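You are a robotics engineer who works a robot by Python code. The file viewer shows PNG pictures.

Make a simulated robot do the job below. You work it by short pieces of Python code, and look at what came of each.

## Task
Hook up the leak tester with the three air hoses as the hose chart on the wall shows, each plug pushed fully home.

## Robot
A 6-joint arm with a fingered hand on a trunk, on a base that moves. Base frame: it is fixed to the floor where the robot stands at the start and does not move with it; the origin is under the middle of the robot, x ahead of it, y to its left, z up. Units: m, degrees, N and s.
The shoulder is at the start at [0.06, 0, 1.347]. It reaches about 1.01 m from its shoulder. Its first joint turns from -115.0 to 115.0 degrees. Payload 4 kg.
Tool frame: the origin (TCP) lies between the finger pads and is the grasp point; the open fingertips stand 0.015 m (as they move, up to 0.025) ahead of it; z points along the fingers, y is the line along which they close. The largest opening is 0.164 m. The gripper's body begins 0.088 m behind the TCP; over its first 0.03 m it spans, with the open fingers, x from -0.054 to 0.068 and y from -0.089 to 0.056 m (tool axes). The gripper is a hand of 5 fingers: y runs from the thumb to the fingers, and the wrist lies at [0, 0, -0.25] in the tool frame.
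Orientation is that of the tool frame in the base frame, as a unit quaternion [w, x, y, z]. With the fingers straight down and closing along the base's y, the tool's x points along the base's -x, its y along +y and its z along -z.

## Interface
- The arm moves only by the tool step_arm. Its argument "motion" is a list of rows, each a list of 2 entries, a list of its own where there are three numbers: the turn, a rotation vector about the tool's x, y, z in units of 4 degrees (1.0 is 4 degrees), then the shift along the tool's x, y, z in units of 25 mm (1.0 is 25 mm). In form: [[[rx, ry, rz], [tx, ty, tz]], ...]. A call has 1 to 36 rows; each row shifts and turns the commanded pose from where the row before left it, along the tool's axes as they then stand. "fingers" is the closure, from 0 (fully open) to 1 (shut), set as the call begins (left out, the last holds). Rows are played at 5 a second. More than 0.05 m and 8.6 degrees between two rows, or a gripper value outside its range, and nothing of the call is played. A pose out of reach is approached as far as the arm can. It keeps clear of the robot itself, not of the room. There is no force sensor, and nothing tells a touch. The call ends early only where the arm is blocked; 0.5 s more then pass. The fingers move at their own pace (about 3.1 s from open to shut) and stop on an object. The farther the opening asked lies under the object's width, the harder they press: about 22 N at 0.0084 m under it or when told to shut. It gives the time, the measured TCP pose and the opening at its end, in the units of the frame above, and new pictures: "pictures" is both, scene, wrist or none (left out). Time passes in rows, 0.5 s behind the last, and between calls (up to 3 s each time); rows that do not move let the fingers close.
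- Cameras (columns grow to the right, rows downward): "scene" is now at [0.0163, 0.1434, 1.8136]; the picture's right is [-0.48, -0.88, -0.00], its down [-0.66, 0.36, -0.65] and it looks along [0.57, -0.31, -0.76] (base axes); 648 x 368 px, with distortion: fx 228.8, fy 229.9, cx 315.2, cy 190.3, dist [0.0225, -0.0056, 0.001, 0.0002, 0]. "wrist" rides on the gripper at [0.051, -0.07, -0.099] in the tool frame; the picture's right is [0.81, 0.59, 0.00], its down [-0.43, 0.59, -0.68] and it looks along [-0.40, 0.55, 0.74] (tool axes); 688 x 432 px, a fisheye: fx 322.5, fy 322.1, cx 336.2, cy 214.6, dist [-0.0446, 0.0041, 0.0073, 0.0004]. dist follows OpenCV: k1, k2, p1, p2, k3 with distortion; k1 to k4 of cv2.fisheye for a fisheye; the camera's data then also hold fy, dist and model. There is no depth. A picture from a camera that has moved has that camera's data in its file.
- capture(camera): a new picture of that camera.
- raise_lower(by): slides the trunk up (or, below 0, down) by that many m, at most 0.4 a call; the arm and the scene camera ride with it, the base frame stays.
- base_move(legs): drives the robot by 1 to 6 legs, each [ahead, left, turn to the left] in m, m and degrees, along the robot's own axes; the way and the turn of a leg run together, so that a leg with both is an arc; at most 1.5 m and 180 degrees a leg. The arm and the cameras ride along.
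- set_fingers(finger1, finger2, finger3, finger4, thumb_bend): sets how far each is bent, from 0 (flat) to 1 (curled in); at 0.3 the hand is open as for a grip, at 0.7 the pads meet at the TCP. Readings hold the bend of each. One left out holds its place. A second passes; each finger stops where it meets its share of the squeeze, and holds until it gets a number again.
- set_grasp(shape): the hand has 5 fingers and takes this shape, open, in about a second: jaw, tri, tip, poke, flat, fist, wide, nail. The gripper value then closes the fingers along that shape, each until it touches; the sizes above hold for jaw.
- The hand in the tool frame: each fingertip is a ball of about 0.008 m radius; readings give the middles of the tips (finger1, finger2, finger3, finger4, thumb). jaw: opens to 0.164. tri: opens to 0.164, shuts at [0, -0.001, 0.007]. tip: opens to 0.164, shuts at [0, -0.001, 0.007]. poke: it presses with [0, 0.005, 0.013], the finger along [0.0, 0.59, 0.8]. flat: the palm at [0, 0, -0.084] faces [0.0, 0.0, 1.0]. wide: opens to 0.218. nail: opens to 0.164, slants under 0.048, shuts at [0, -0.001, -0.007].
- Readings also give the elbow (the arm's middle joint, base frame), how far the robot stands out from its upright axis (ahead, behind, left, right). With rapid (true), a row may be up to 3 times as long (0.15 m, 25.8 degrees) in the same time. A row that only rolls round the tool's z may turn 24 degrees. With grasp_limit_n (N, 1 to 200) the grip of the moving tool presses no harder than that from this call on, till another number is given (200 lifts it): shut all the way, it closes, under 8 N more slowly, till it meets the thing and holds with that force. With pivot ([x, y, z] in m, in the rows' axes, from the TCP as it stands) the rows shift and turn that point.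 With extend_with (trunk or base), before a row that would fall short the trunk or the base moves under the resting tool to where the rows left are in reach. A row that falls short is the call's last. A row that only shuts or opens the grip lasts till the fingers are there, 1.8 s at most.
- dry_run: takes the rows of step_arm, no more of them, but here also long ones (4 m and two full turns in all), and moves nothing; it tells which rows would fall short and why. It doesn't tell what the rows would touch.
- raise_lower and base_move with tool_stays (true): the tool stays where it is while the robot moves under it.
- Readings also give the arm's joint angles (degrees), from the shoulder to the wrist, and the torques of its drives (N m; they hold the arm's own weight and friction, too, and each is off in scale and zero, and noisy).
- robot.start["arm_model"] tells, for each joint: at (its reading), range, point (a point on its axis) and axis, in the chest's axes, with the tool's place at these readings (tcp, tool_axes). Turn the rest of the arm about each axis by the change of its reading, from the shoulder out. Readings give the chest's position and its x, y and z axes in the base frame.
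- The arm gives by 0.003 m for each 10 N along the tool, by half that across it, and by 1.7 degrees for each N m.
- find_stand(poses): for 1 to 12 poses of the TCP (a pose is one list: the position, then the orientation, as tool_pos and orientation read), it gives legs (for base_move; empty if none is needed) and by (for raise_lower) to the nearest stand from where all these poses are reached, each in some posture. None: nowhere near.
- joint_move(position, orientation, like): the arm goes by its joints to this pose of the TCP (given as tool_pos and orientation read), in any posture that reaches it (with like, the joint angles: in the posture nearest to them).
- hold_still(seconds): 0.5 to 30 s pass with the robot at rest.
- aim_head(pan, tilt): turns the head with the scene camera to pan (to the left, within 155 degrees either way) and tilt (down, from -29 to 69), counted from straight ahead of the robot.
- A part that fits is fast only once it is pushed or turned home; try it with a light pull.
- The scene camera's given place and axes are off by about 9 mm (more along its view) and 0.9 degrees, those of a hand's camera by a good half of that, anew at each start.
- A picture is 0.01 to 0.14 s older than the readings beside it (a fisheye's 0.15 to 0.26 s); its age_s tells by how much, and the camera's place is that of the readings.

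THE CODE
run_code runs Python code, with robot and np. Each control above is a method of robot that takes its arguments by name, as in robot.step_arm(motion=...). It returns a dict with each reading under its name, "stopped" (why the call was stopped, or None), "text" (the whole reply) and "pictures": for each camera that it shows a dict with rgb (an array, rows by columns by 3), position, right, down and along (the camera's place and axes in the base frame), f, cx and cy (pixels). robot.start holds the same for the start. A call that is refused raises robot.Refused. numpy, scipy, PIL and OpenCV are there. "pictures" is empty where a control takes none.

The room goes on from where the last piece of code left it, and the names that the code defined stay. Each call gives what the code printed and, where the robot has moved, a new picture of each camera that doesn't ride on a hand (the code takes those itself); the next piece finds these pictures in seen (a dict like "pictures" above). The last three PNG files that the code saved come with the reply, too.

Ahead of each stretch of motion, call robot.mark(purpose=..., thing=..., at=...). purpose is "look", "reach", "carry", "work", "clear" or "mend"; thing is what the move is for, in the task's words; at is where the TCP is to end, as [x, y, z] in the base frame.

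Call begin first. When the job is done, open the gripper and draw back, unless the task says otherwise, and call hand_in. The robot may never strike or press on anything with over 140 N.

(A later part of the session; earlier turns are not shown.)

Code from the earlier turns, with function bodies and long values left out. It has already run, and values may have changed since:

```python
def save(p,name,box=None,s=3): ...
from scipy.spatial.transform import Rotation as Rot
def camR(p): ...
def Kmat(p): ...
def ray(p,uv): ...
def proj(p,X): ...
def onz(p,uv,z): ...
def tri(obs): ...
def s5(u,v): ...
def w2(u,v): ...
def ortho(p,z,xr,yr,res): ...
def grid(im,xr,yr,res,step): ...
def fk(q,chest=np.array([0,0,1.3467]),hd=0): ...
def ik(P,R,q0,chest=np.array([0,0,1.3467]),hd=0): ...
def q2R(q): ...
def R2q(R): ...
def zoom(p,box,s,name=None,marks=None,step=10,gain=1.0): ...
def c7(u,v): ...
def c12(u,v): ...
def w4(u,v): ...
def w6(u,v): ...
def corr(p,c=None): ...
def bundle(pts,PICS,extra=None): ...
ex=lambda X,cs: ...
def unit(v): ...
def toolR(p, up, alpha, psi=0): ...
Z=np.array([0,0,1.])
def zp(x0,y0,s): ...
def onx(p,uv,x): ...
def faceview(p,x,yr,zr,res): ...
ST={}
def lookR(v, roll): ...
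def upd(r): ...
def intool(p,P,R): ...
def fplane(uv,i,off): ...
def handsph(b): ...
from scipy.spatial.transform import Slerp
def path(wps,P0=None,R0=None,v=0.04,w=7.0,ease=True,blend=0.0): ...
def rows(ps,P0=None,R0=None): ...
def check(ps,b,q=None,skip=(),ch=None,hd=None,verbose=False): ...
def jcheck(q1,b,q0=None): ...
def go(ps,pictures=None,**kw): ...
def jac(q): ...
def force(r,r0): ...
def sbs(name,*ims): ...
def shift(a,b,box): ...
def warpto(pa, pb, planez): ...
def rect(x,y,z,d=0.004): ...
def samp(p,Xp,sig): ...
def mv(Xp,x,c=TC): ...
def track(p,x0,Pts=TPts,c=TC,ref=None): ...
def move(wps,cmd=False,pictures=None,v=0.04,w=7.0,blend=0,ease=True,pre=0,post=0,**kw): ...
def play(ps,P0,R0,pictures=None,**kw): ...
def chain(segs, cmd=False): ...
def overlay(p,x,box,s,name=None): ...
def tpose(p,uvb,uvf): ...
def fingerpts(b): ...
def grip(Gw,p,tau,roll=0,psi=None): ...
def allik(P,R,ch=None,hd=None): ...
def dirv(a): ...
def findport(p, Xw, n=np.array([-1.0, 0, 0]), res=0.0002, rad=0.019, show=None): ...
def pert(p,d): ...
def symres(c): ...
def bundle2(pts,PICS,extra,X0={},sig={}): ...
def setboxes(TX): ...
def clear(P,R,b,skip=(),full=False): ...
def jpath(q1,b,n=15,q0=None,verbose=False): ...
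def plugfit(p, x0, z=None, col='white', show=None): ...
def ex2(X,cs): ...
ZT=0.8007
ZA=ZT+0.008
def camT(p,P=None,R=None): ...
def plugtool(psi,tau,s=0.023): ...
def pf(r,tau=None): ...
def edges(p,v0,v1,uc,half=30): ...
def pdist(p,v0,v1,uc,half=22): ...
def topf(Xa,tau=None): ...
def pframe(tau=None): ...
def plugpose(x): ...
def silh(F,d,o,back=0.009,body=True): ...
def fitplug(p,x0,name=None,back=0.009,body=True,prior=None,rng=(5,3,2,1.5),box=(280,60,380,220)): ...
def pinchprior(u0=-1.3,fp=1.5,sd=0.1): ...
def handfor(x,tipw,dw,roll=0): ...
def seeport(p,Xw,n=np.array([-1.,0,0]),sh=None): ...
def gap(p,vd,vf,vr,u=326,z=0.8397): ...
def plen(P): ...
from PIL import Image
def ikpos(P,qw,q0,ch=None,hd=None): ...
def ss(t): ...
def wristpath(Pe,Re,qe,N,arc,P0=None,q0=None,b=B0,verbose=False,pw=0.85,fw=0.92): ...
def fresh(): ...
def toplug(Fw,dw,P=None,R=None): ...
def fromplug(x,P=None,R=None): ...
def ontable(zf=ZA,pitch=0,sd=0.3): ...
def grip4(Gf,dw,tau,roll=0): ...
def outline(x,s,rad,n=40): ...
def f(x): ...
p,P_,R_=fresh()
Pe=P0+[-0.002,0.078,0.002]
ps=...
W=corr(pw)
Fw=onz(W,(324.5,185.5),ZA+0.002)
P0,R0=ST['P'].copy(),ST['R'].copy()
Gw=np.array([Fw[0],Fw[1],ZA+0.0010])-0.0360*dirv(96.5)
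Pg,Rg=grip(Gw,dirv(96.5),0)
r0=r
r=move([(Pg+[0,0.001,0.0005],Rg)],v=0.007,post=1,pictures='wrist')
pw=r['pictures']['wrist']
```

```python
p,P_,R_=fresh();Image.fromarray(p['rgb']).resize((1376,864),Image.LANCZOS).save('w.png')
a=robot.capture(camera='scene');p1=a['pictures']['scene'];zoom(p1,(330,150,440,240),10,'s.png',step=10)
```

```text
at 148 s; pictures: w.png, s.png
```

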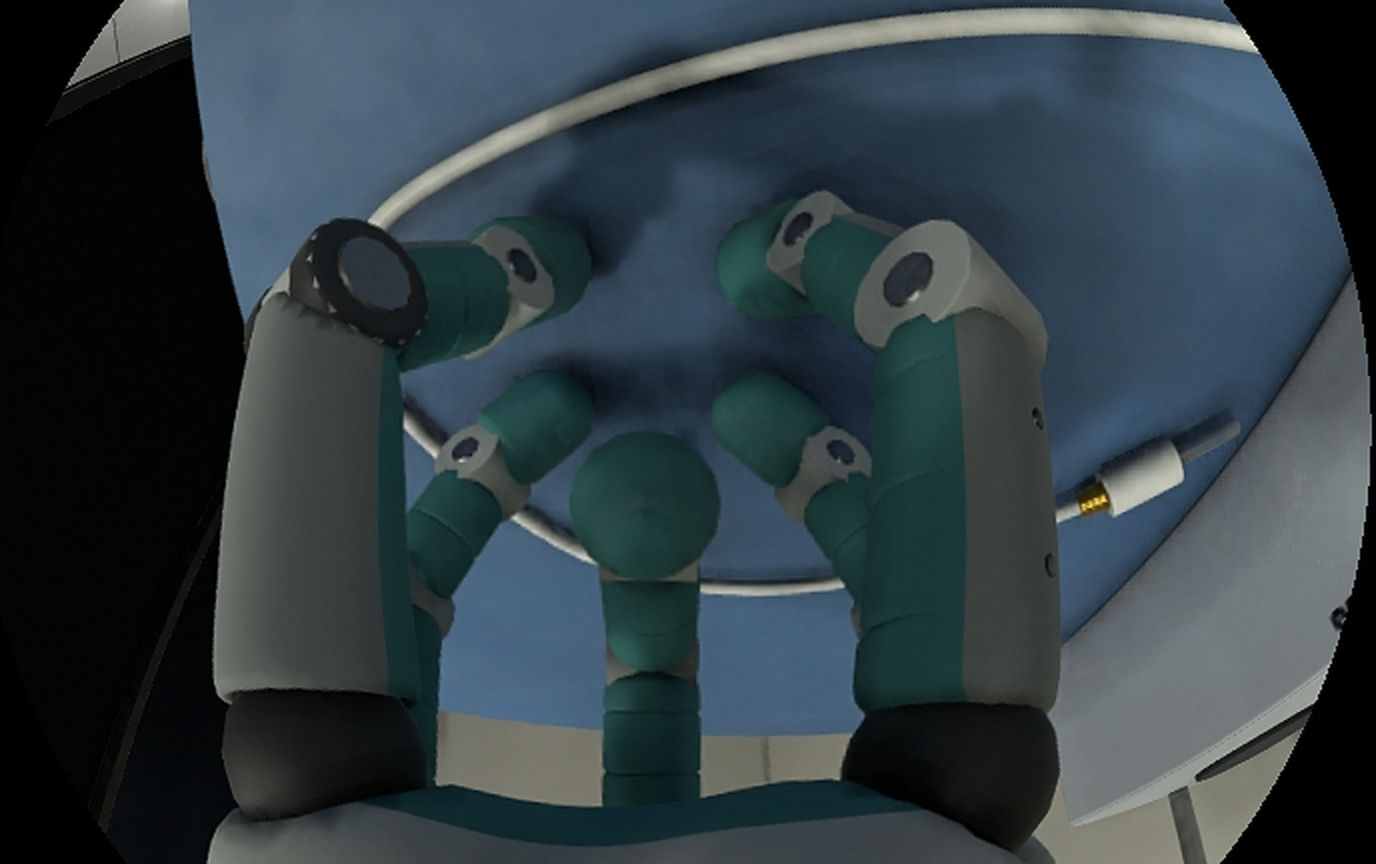

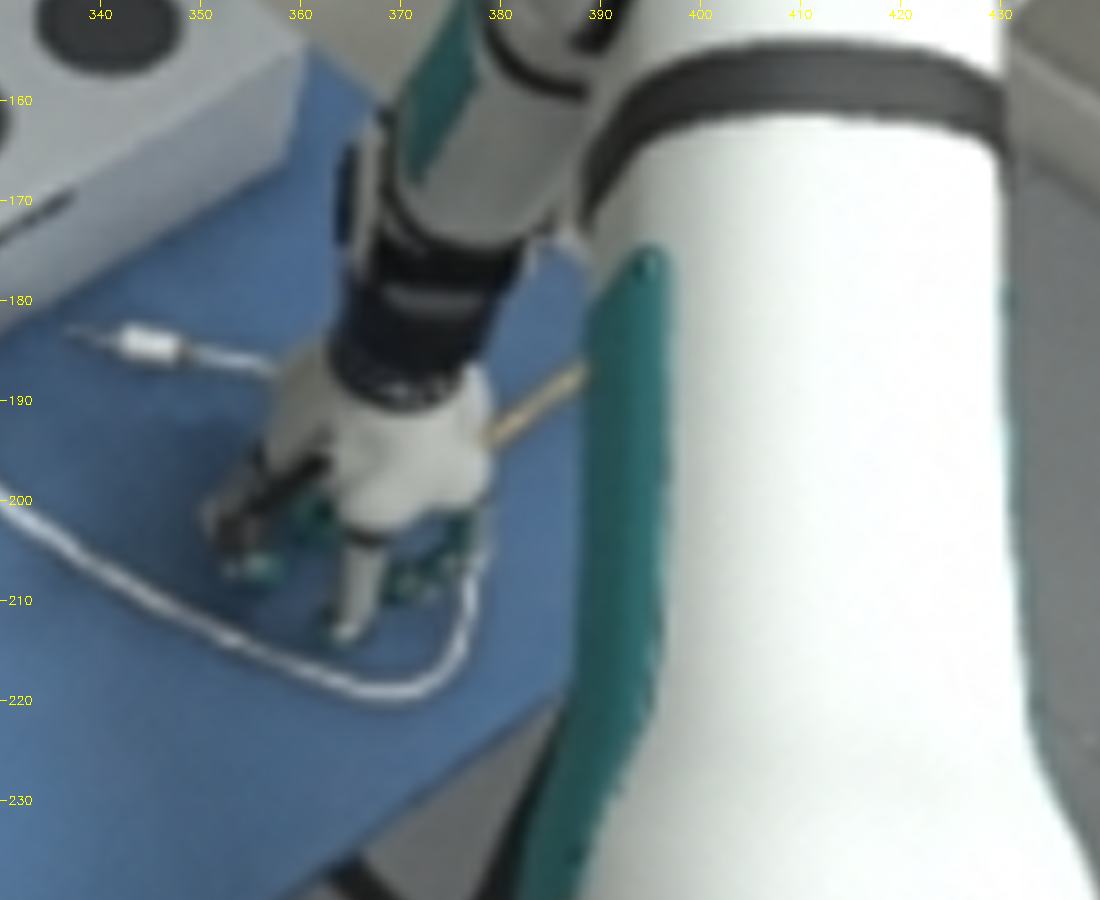

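```python
for tau in (20,23,26):
    P,R=grip(np.array([0.596,-0.628,ZA+0.02]),dirv(95),tau);print(tau,ik(P,R,ST['q'],ST['ch'],ST['hd']))
Ph,Rh=grip(np.array([0.596,-0.630,ZA+0.024]),dirv(95),21)
P0,R0=ST['P'].copy(),ST['R'].copy()
ps,P0,R0=chain([([(P0+[0,-0.004,0.022],R0),(Ph+[0,0.012,0.003],grip(Ph,dirv(95),17)[1]),(Ph,Rh)],dict(v=0.012,w=3,blend=1))])
check(ps,[.575,.638,1,.638,.575])
robot.mark(purpose='mend',thing='fallen yellow plug',at=Ph.tolist())
r=play(ps+[ps[-1]],P0,R0,pictures='wrist')
pw=r['pictures']['wrist'];zoom(pw,(240,40,420,260),4.5,'z.png',step=20,gain=1.4)
```

```text
20 (array([ 28.347 ,  76.3303,   0.    ,  58.2033,  11.5416,  63.2167, -11.3674]), np.float64(6.413126747096708e-13))
23 (array([ 28.9028,  78.9742,   0.    ,  53.4826,  12.5008,  68.0647, -11.8863]), np.float64(1.6612520009318313e-13))
26 (array([ 29.4301,  81.9841,   0.    ,  48.1634,  13.3986,  73.1455, -12.1762]), np.float64(1.5466340648142863e-12))
n 10 ikerr 0.0 dq 6 qend [ 29.  77.   0.  57.  12.  65. -12.] clear (0.0082, 'table', 'f1', 0)
t 150.2 stop None P [ 0.5963 -0.6275  0.8395] err mm [ 0.5  0.2 -1.4] deg [ 0.3 -0.1  0.1] q [ 28.6  76.9   0.   56.5  12.   65.5 -11.7] 
   tq [-0.08, -28.88, -0.3, -7.57, 0.21, 0.47, -0.19] bend [0.57, 0.63, 1.0, 0.63, 0.57] w 0.0257
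at 150 s; pictures: scene, z.png
```

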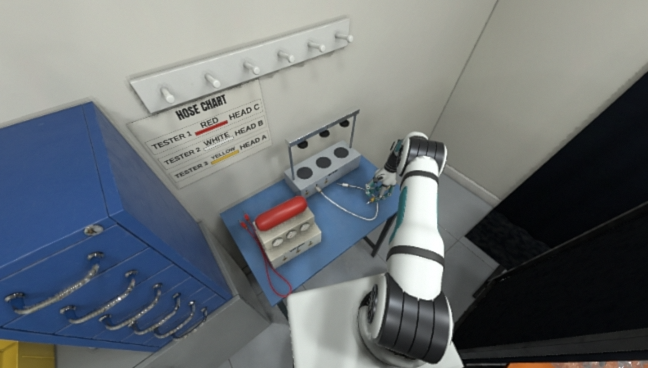

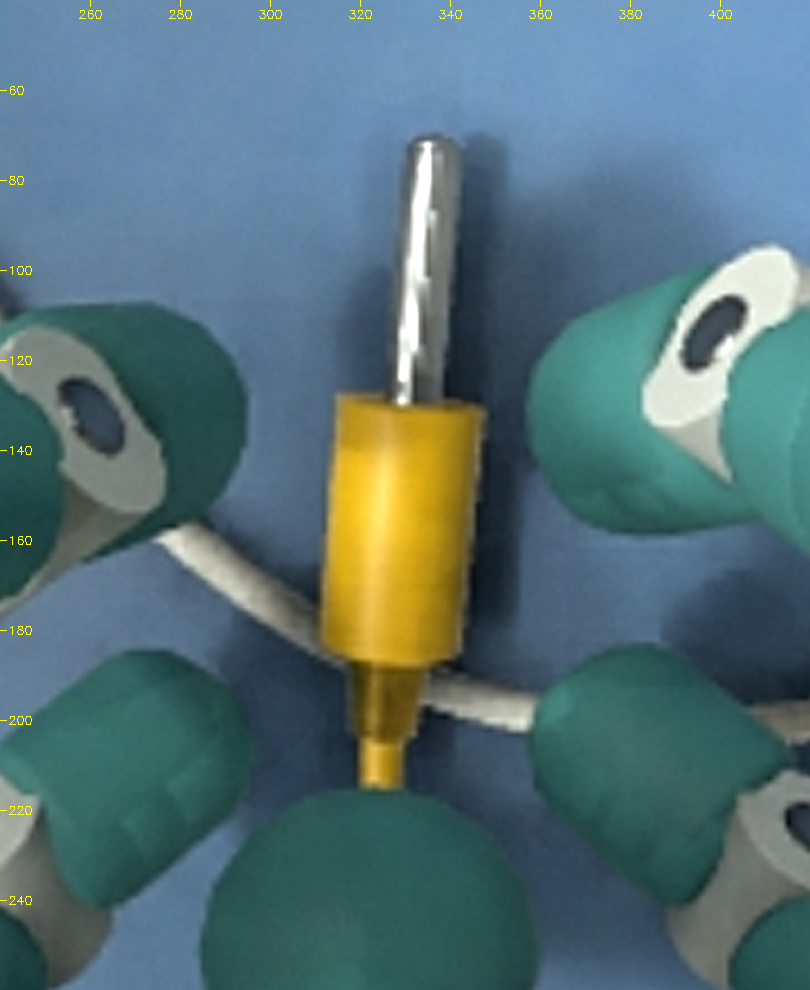

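```python
p,P_,R_=fresh();W=corr(p);print(P_-ST['P'])
Fw=onz(W,(331.5,129.5),ZA+0.004);Rw=onz(W,(326.5,186),ZA+0.005);print(Fw,Rw)
x0=toplug([Fw[0],Fw[1],ZA],dirv(91))
x,_=fitplug(p,x0,'z.png',prior=ontable(ZA,-2.5),box=(280,55,390,215),back=0.02)
F1,d1=fromplug(x);yaw1=np.degrees(np.arctan2(d1[1],d1[0]));print(F1,d1,yaw1)
dY=dirv(yaw1);lY=np.cross(dY,Z);S1=F1-0.028*d1
for u in [(280,158),(295,170),(310,181),(336,193),(356,198),(412,201)]:
    w=onz(W,u,ZT+0.0028);print(w,((w-S1)@np.array([dY,lY]).T*1000).round(1))
```

```text
[-0.0013 -0.0003  0.    ]
[ 0.5945 -0.5994  0.8127] [ 0.5947 -0.6274  0.8137]
plug f,l,u,yaw,pitch [ 37.8   2.  -13.1   5.5  19. ] sd [0.2 0.  0.5 0.2 0.7] tip [66.   4.8 -3.3] rms 2.6
[ 0.5959 -0.5995  0.8052] [ 0.0022  0.999  -0.0444] 89.87537234471537
[ 0.5694 -0.6174  0.8035] [ 10.  -26.5]
[ 0.5776 -0.6232  0.8035] [  4.2 -18.2]
[ 0.5859 -0.6285  0.8035] [ -1.1 -10. ]
[ 0.6    -0.6339  0.8035] [-6.4  4.2]
[ 0.6109 -0.6357  0.8035] [-8.2 15.1]
[ 0.6417 -0.6343  0.8035] [-6.8 45.9]
at 150 s; pictures: z.png
```

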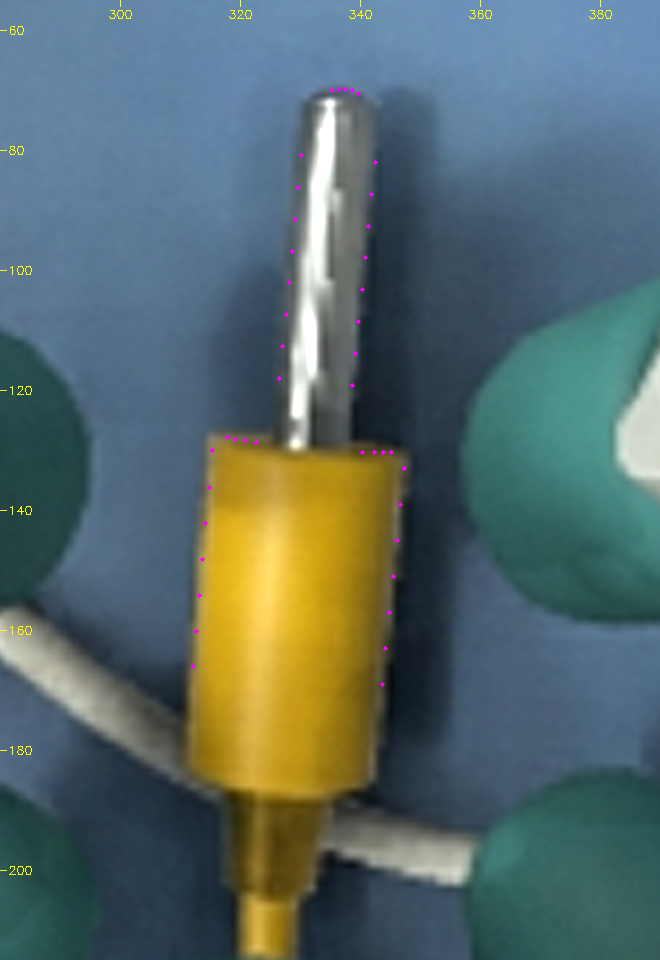

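```python
dY=dirv(90);Gw=np.array([0.5955,-0.5995-0.0125,ZA+0.0012])
Pg,Rg=grip(Gw,dY,26);print(Pg,ik(Pg,Rg,ST['q'],ST['ch'],ST['hd']),clear(Pg,Rg,[.575,.638,1,.638,.575],full=True))
robot.mark(purpose='mend',thing='fallen yellow plug',at=Pg.tolist())
r0=ST['r']
r=move([(Pg+[0,0.006,0.012],Rg),(Pg+[0,0.006,0.002],Rg),(Pg,Rg)],v=0.005,w=2,post=1,pictures='wrist')
pw=r['pictures']['wrist'];zoom(pw,(240,60,420,260),5,'z.png',step=20,gain=1.4)
print(force(r,r0));print((ST['R']@np.array(r['fingertips']).T).T+ST['P'])
```

```text
[ 0.5955 -0.6104  0.8182] (array([29.3075, 80.9823,  0.    , 53.573 , 15.9502, 67.925 , -9.4741]), np.float64(4.922528290433617e-13)) {'table': (0.0002, 'f2')}
t 152.7 stop None P [ 0.5945 -0.6096  0.8181] err mm [-1.   0.8 -0.1] deg [ 0.1  0.1 -0.1] q [29.3 80.5  0.  54.1 16.  67.8 -9.4] 
   tq [0.63, -28.19, -0.25, -7.87, 0.16, 0.58, -0.15] bend [0.57, 0.63, 1.0, 0.63, 0.57] w 0.0257
[-0.8 -0.4  0.3]
[[ 0.6146 -0.5819  0.8253]
 [ 0.6158 -0.612   0.809 ]
 [ 0.5943 -0.6113  0.8689]
 [ 0.5738 -0.612   0.8088]
 [ 0.5737 -0.581   0.8242]]
at 153 s; pictures: scene, z.png
```

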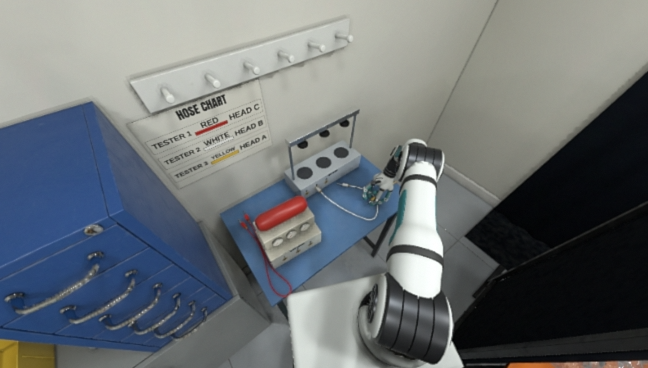

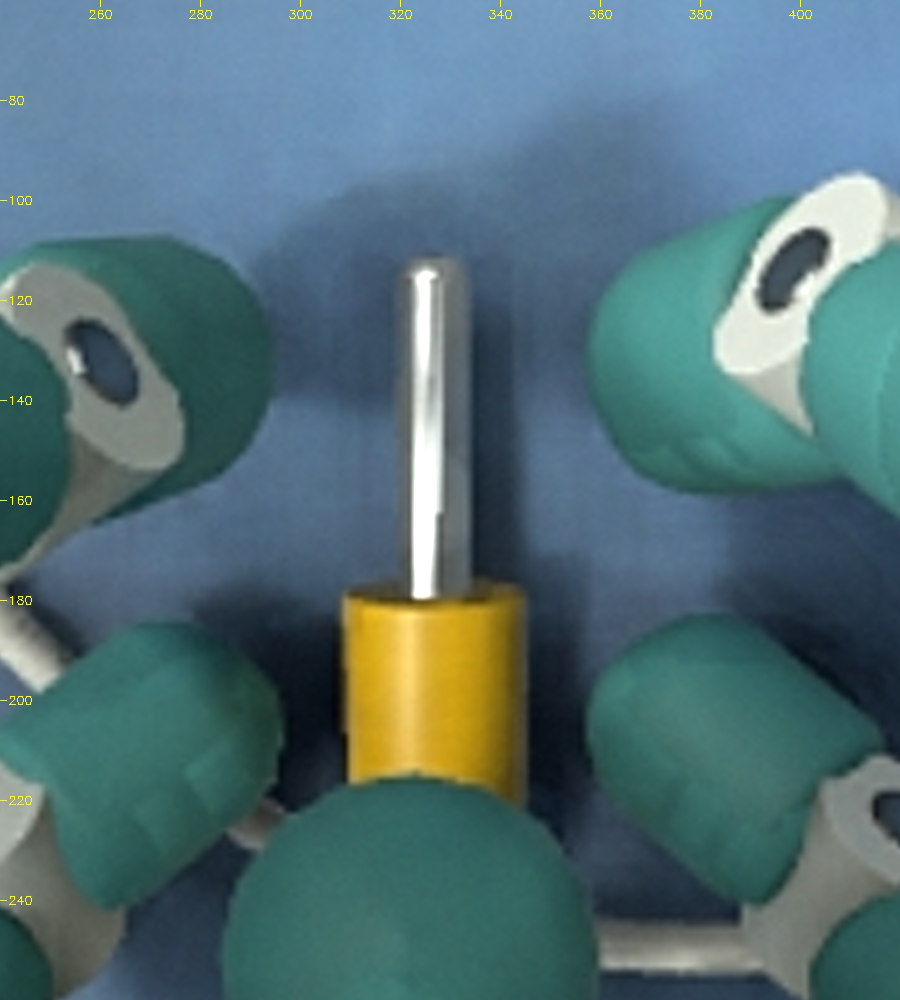

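```python
r=move([(ST['P']+[0,-0.0035,0.0002],ST['R'])],v=0.002)
r=upd(robot.set_fingers(finger2=.686,finger4=.686));pf(r,26)
p,P_,R_=fresh();i1=zoom(p,(260,80,400,260),4,None,step=20,gain=1.4)
P0,R0=ST['P'].copy(),ST['R'].copy()
Pe=P0+[0,0.012,0.022]
robot.mark(purpose='mend',thing='yellow hose: lift its hanging end back over the table edge',at=Pe.tolist())
ps,P0,R0=chain([([(P0+[0,0.001,0.004],R0)],dict(v=0.0015,ease=False)),([(Pe,R0)],dict(v=0.005,ease=False))])
r=play(ps,P0,R0,pictures='wrist');pf(r,26)
pw=r['pictures']['wrist'];i2=zoom(pw,(260,80,400,260),4,None,step=20,gain=1.4)
Image.fromarray(np.hstack([i1,i2])).save('z.png')
```

```text
t 153.5 stop None P [ 0.5962 -0.614   0.8194] err mm [ 1.7 -0.9  1.1] deg [-0. -0.  0.] q [29.5 81.1  0.  52.8 15.9 68.5 -9.3] 
   tq [0.58, -28.52, -0.26, -7.8, 0.23, 0.43, -0.2] bend [0.57, 0.63, 1.0, 0.63, 0.57] w 0.0257
bend [0.57, 0.66, 1.0, 0.66, 0.57] sep 28.7 | f,l,u mm: f2 [ 1.1 14.2  1.2] f4 [  1.3 -14.3  -0.8] f1 [29.4 20.  15.6] th [ 30.2 -20.9  14.4]
t 157.0 stop None P [ 0.5948 -0.6003  0.842 ] err mm [-1.4  1.8  0.5] deg [-0.1 -0.  -0. ] q [28.8 75.9  0.  59.8 16.4 66.7 -9.3] 
   tq [-0.05, -28.11, -0.2, -7.59, 0.36, 0.75, -0.18] bend [0.57, 0.66, 1.0, 0.66, 0.57] w 0.0257
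bend [0.57, 0.66, 1.0, 0.66, 0.57] sep 27.1 | f,l,u mm: f2 [ 0.1 12.7 -2. ] f4 [  1.3 -14.3  -0.8] f1 [29.4 20.  15.6] th [ 30.2 -20.9  14.4]
at 157 s; pictures: scene, z.png
```

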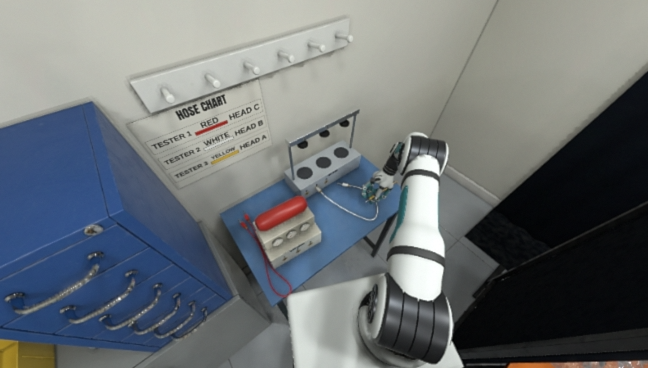

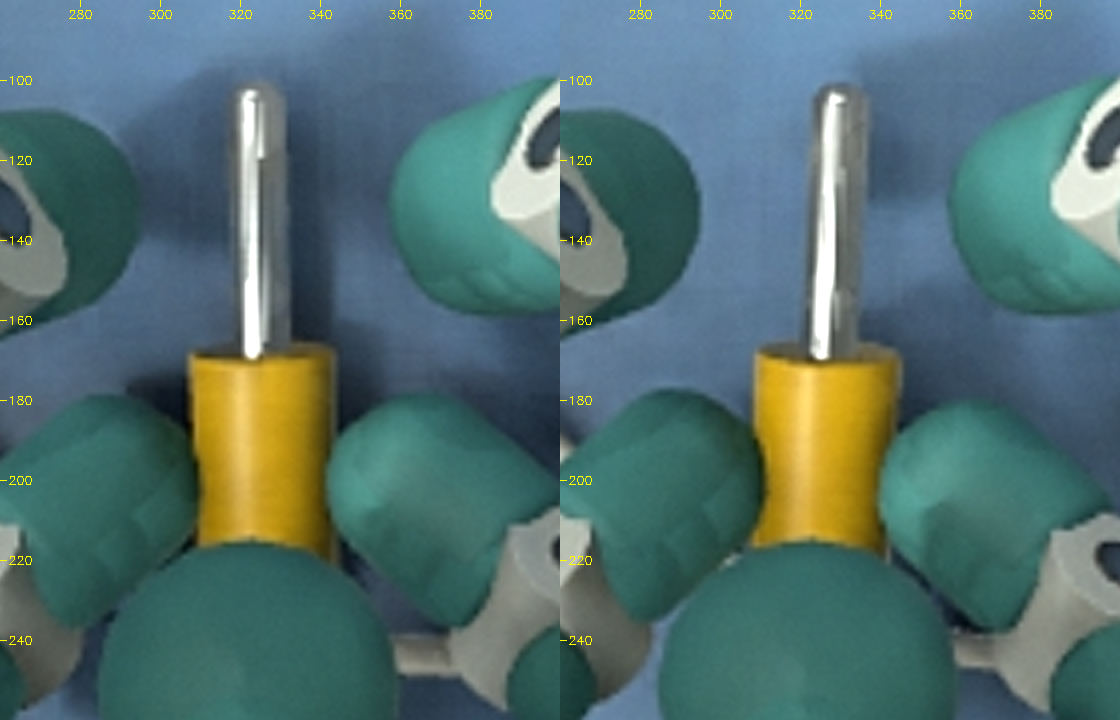

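```python
W=corr(pw)
mk=proj(W,np.array([[0.5694,-0.6174,0.8035],[0.5776,-0.6232,0.8035],[0.5859,-0.6285,0.8035],[0.6,-0.6339,0.8035],[0.6109,-0.6357,0.8035],[0.6417,-0.6343,0.8035],[0.5169,-0.5514,.8035],[0.5341,-0.5826,.8035],[0.55,-0.5997,.8035],[0.7016,-0.6021,.8035]]))
zoom(pw,(130,40,600,340),2.6,'z.png',step=20,gain=1.3,marks=mk)
a=robot.capture(camera='scene');p1=a['pictures']['scene'];zoom(p1,(330,150,440,240),10,'s.png',step=10)
```

```text
at 157 s; pictures: z.png, s.png
```

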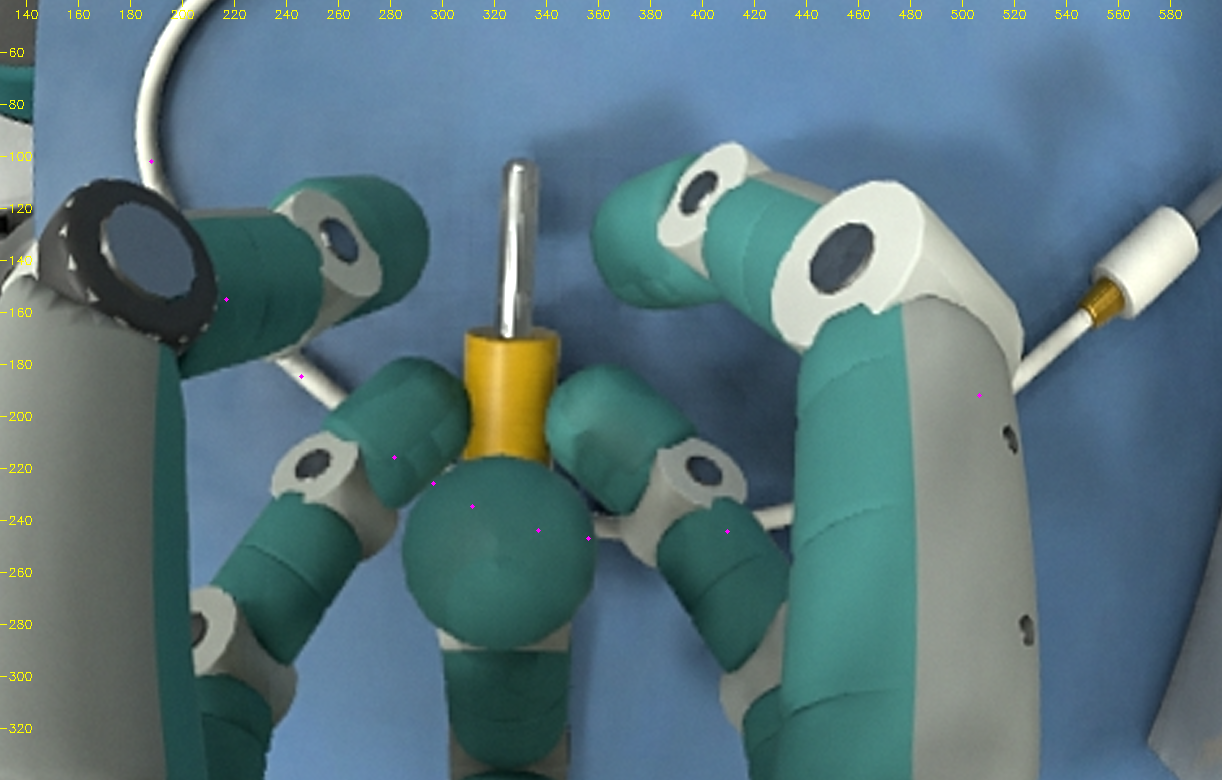

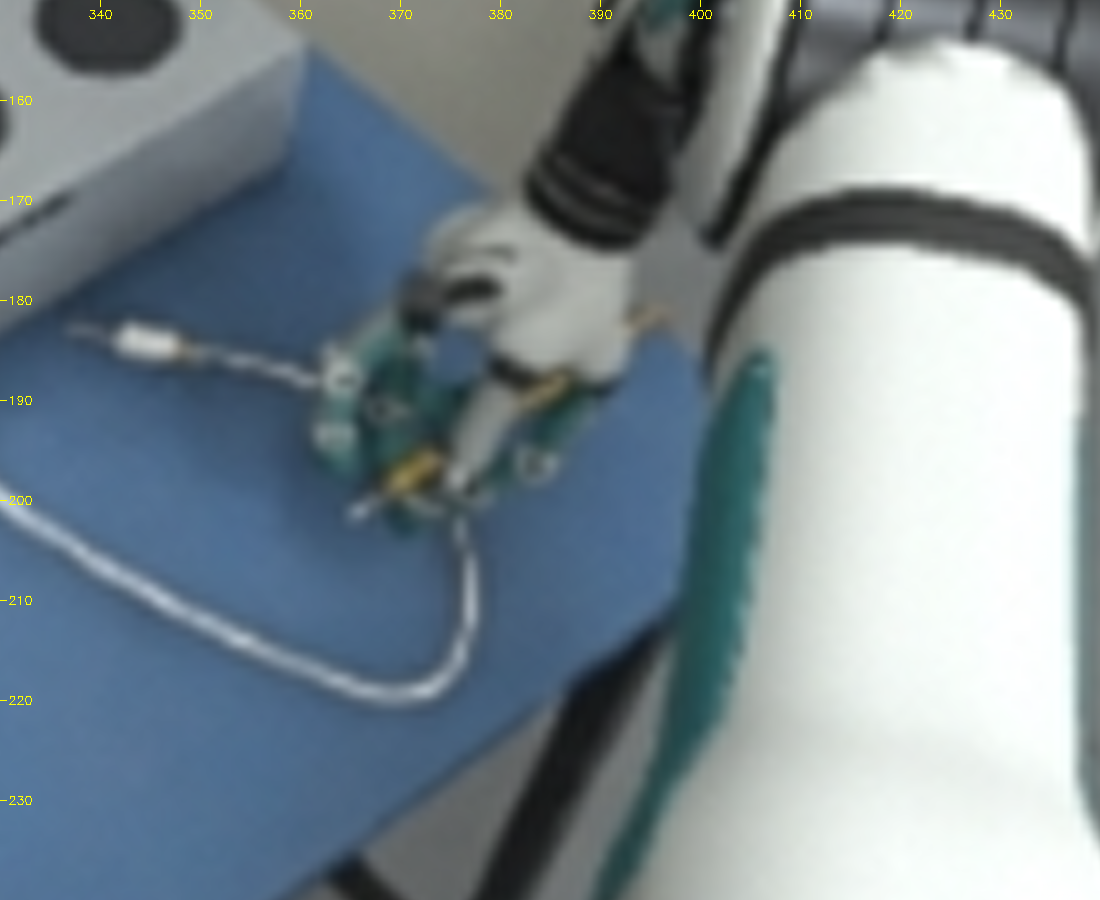

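```python
def dp(yaw,pitch):return np.cos(np.radians(pitch))*dirv(yaw)+np.sin(np.radians(pitch))*Z
def gp(x,y,z,yaw,pitch,tau=26,roll=0):return grip(np.array([x,y,z]),dp(yaw,pitch),tau,roll)
WA=[gp(0.603,-0.600,0.895,72,9),gp(0.62,-0.62,0.975,44,25),gp(0.635,-0.65,1.06,19,41),gp(0.64,-0.672,1.125,5,50)]
WB=[gp(0.643,-0.678,1.19,0,54),gp(0.648,-0.672,1.25,0,55),gp(0.655,-0.65,1.285,0,55)]
bh=[.575,.66,1,.66,.575]
ps,P0,R0=chain([(WA,dict(v=0.016,w=5,blend=2))]);q=check(ps,bh,verbose=False)
for w in WA+WB:
    q,e=ik(*w,q,ST['ch'],ST['hd']);print(q.round(0),round(e,1))
print(robot.dry_run(motion=rows(ps,P0,R0))['text'])
```

```text
n 22 ikerr 0.0 dq 5 qend [45. 47.  0. 98. 94. 70.  1.] clear (0.0349, 'table', 'f4', 0)
[33. 71.  0. 63. 28. 72. -1.] 0.0
[40. 64.  0. 72. 50. 74.  7.] 0.0
[44. 54.  0. 88. 76. 71.  5.] 0.0
[45. 47.  0. 98. 94. 70.  1.] 0.0
[ 45.  39.   0. 102. 100.  70.   3.] 0.0
[ 44.  33.   0. 103.  99.  69.   8.] 0.0
[ 42.  27.   0. 107.  99.  68.  11.] 0.0
every row is in reach
fingertips at the last pose, as now bent (base frame): [[0.649, -0.693, 1.157], [0.642, -0.686, 1.124], [0.595, -0.677, 1.162], [0.64, -0.659, 1.125], [0.646, -0.652, 1.157]]
at 157 s; pictures: scene
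```

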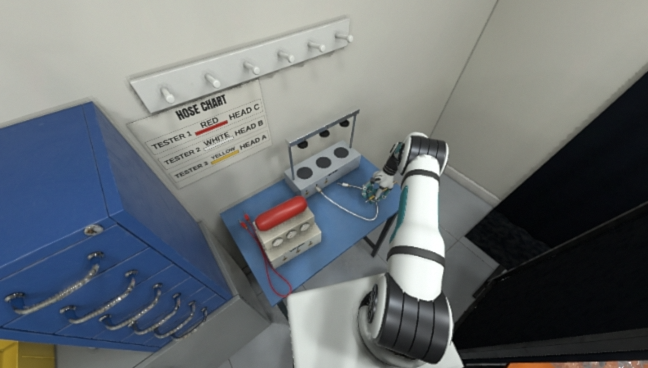

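```python
ps,P0,R0=chain([(WA[:3],dict(v=0.014,w=4.5,blend=2))])
robot.mark(purpose='mend',thing='yellow hose: lift its hanging end back over the table edge',at=ps[-1][0].tolist())
r=play(ps,P0,R0,pictures='both');pf(r,26)
pw=r['pictures']['wrist'];Image.fromarray(pw['rgb']).resize((1376,864),Image.LANCZOS).save('w.png')
zoom(r['pictures']['scene'],(320,120,480,250),7,'s.png',step=10)
```

```text
t 161.6 stop None P [ 0.6299 -0.6542  1.0677] err mm [-1.1 -2.8  0.3] deg [-0.1 -0.2  0.1] q [44.2 54.1  0.  87.5 76.5 71.3  4.7] 
   tq [0.49, -26.36, -0.24, -7.59, 0.95, 0.99, -0.18] bend [0.57, 0.66, 1.0, 0.66, 0.57] w 0.0257
bend [0.57, 0.66, 1.0, 0.66, 0.57] sep 25.8 | f,l,u mm: f2 [ 0.1 12.7 -2. ] f4 [  0.8 -13.1  -0.9] f1 [29.4 20.  15.6] th [ 30.2 -20.9  14.4]
at 162 s; pictures: scene, w.png, s.png
```

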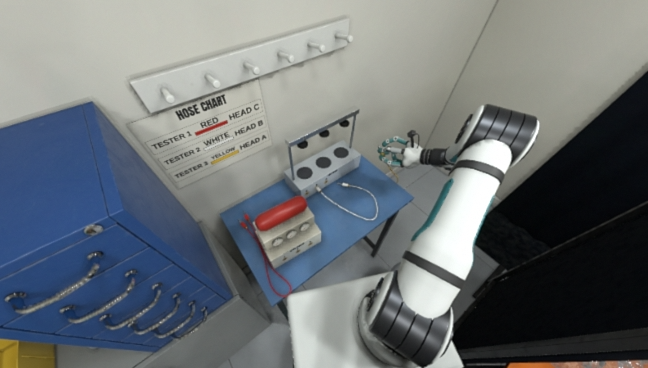

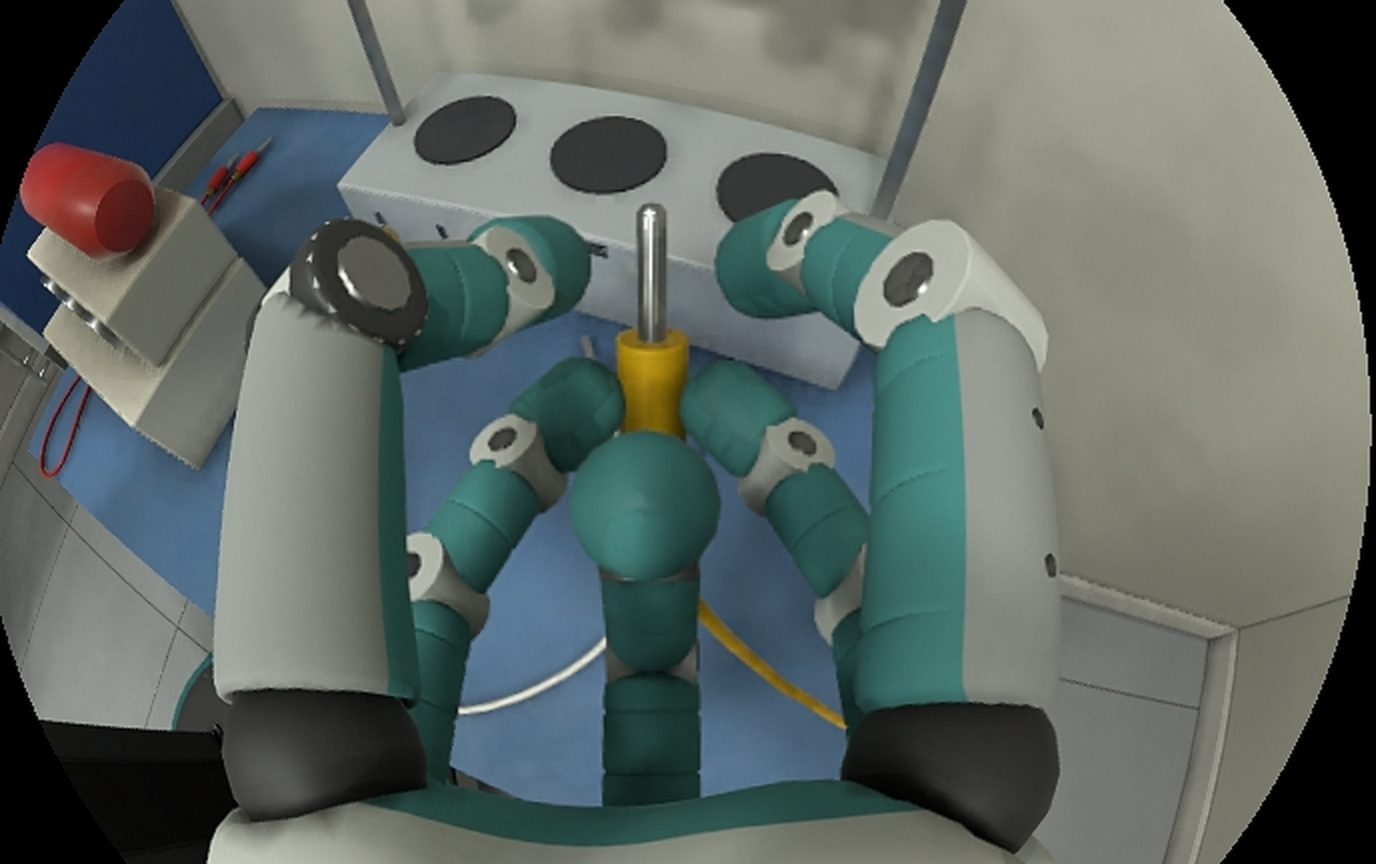

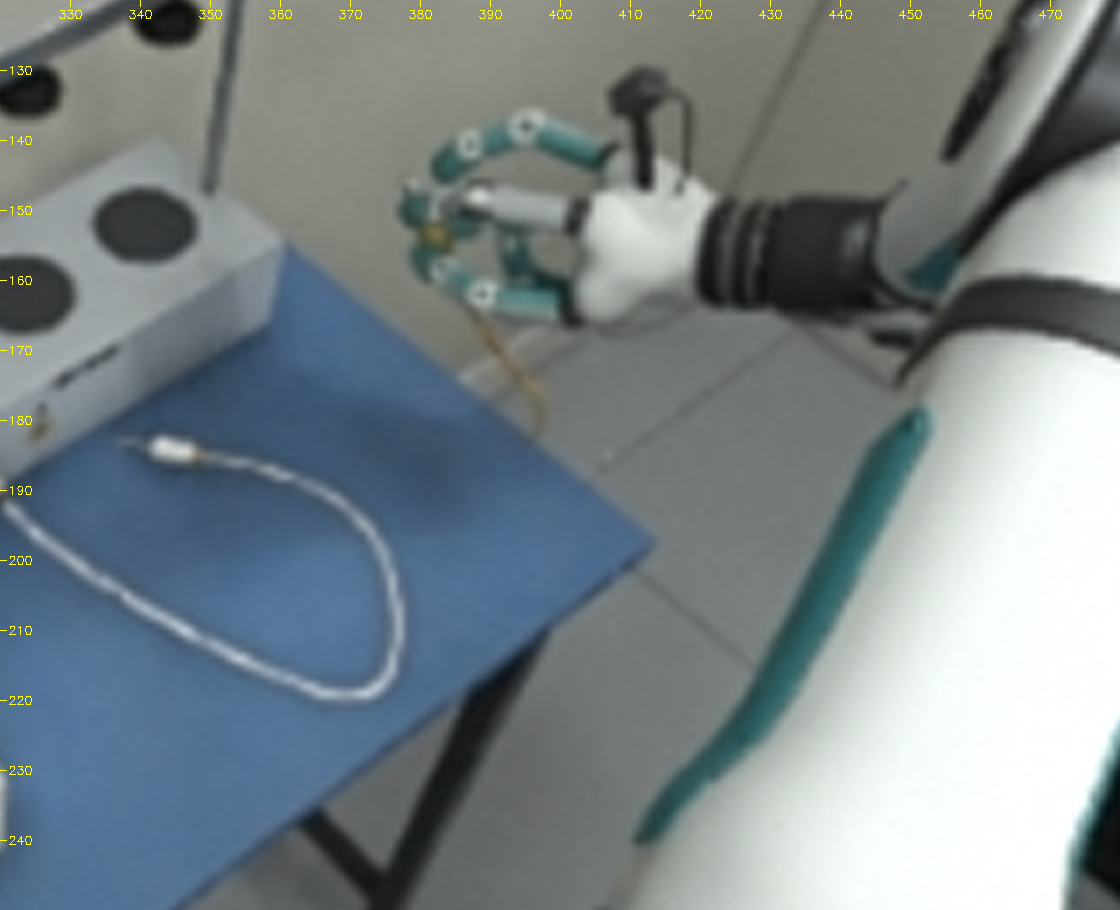

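```python
WB=[gp(0.635,-0.69,1.11,3,48),gp(0.635,-0.712,1.16,-8,54),gp(0.637,-0.712,1.24,-8,56),gp(0.64,-0.70,1.275,-8,56)]
ps,P0,R0=chain([(WB[:2],dict(v=0.012,w=4,ease=False)),(WB[2:],dict(v=0.008,w=4,ease=False))]);ps=[(0.5*(P0+ps[0][0]),Slerp([0,1],Rot.from_matrix([R0,ps[0][1]]))(0.5).as_matrix())]+ps;check(ps,bh)
robot.mark(purpose='mend',thing='yellow hose: lift its hanging end back over the table edge',at=ps[-1][0].tolist())
r=play(ps,P0,R0,pictures='both');pf(r,26)
pw=r['pictures']['wrist'];Image.fromarray(pw['rgb']).resize((1376,864),Image.LANCZOS).save('w.png')
zoom(r['pictures']['scene'],(320,90,480,230),7,'s.png',step=10)
```

```text
n 26 ikerr 0.0 dq 3 qend [ 44.  29.   0. 105. 105.  64.   8.] clear (0.1927, 'bar', 'f1', 0)
t 167.4 stop None P [ 0.6357 -0.6968  1.2806] err mm [ 1.7  2.4 -0.4] deg [ 0.1  0.2 -0.2] q [ 44.   28.9   0.  105.3 105.1  63.7   8.3] 
   tq [0.03, -20.78, -0.32, -9.4, 0.88, 1.01, -0.13] bend [0.57, 0.66, 1.0, 0.66, 0.57] w 0.0257
bend [0.57, 0.66, 1.0, 0.66, 0.57] sep 26.4 | f,l,u mm: f2 [ 0.1 12.7 -2. ] f4 [  1.9 -13.6  -0.7] f1 [29.4 20.  15.6] th [ 30.2 -20.9  14.4]
at 168 s; pictures: scene, w.png, s.png
```

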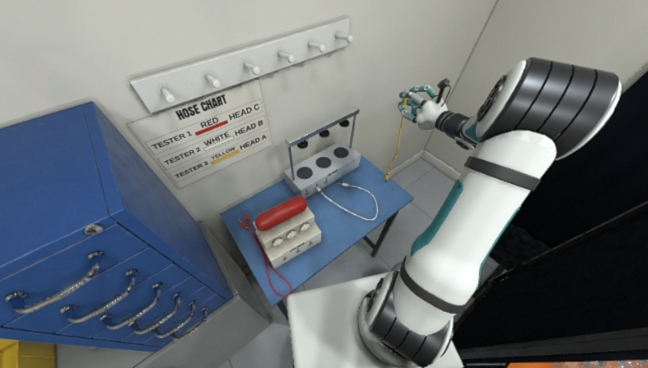

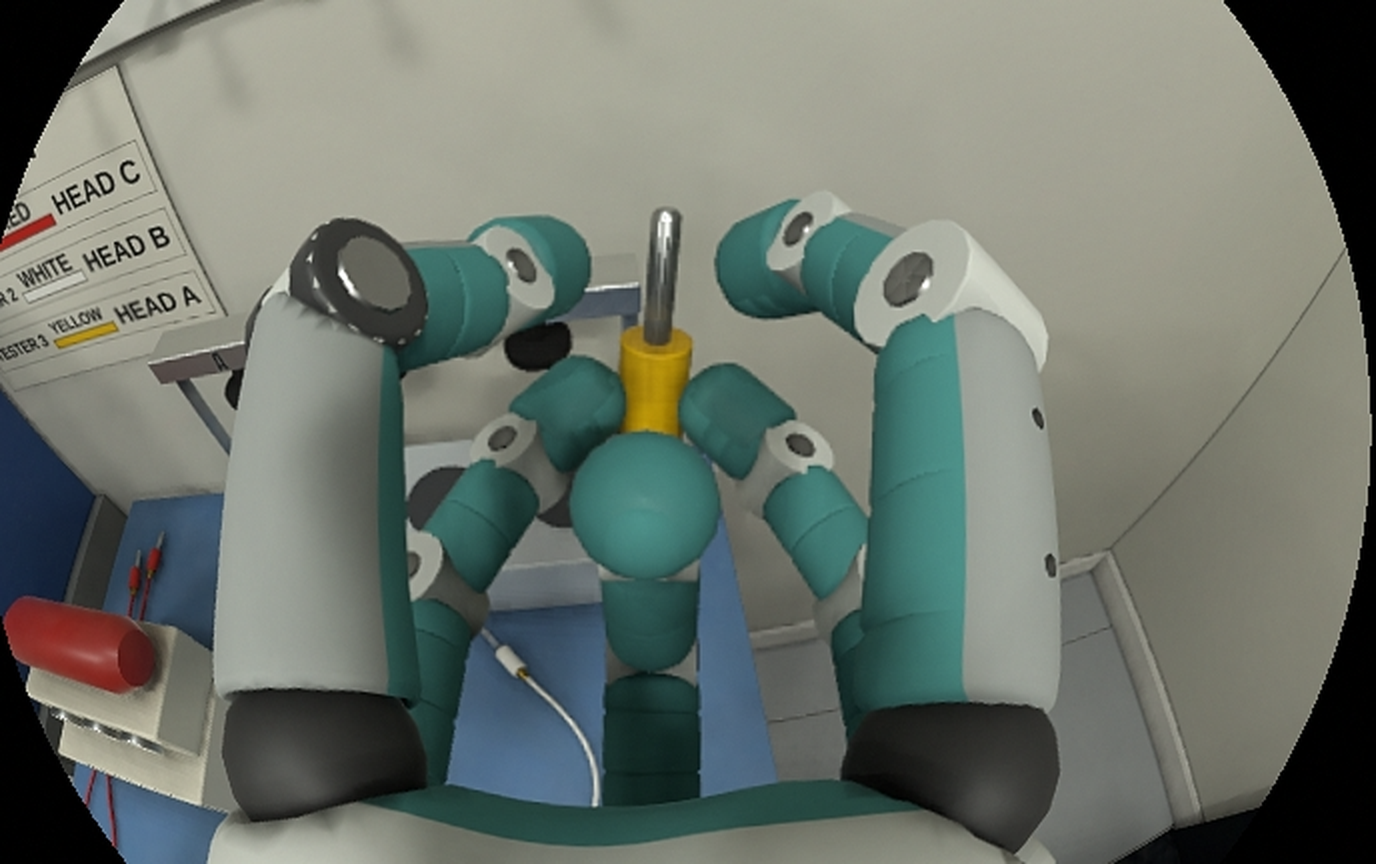

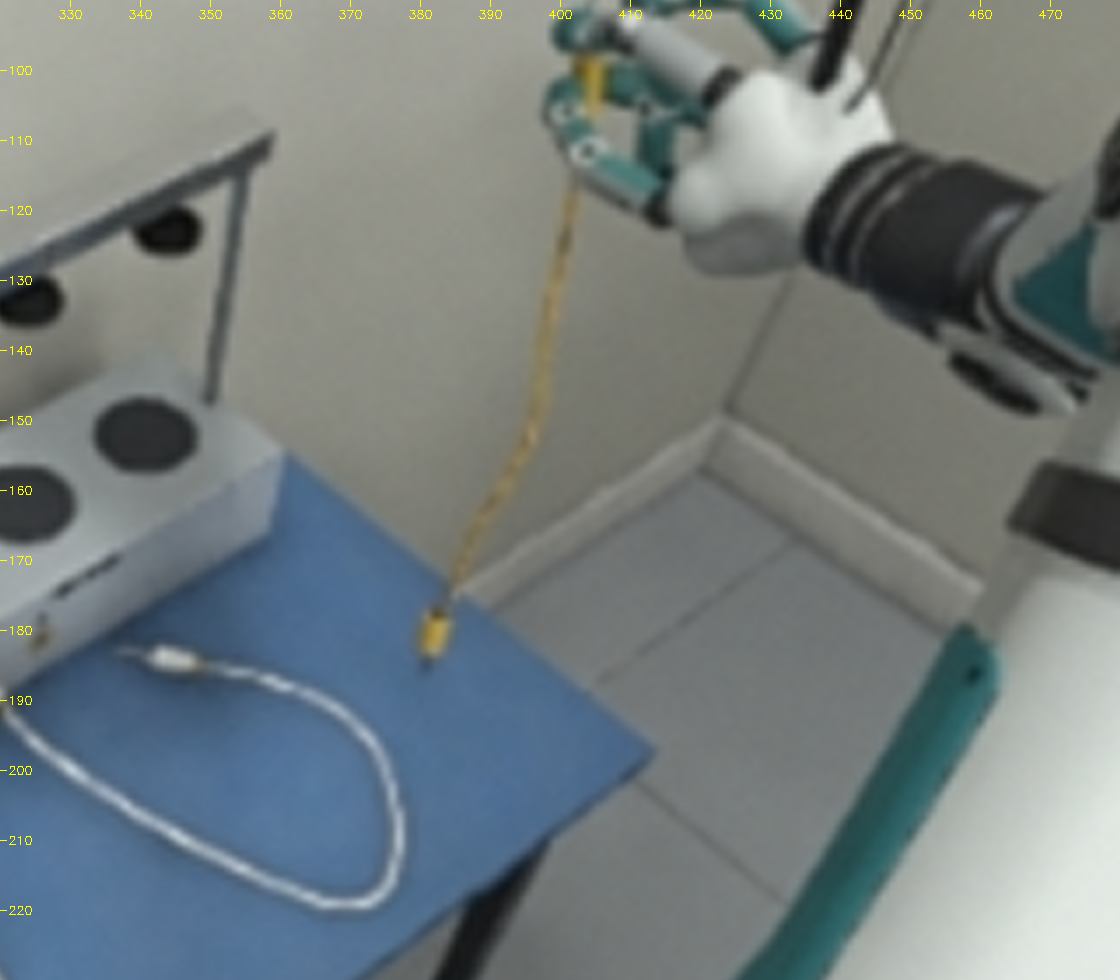

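```python
W=corr(r['pictures']['scene'])
for z in (0.80,0.82,0.84,0.86):print(z,onz(W,(381,185.5),z),onz(W,(382.3,180.5),z+0.044))
a=robot.capture(camera='scene');p1=a['pictures']['scene'];zoom(p1,(340,90,440,210),8,'s.png',step=10)
```

```text
0.8 [ 0.6284 -0.7147  0.8   ] [ 0.6283 -0.7102  0.844 ]
0.82 [ 0.6201 -0.6995  0.82  ] [ 0.6196 -0.6944  0.864 ]
0.84 [ 0.6119 -0.6844  0.84  ] [ 0.611  -0.6786  0.884 ]
0.86 [ 0.6036 -0.6693  0.86  ] [ 0.6023 -0.6628  0.904 ]
at 171 s; pictures: s.png
```

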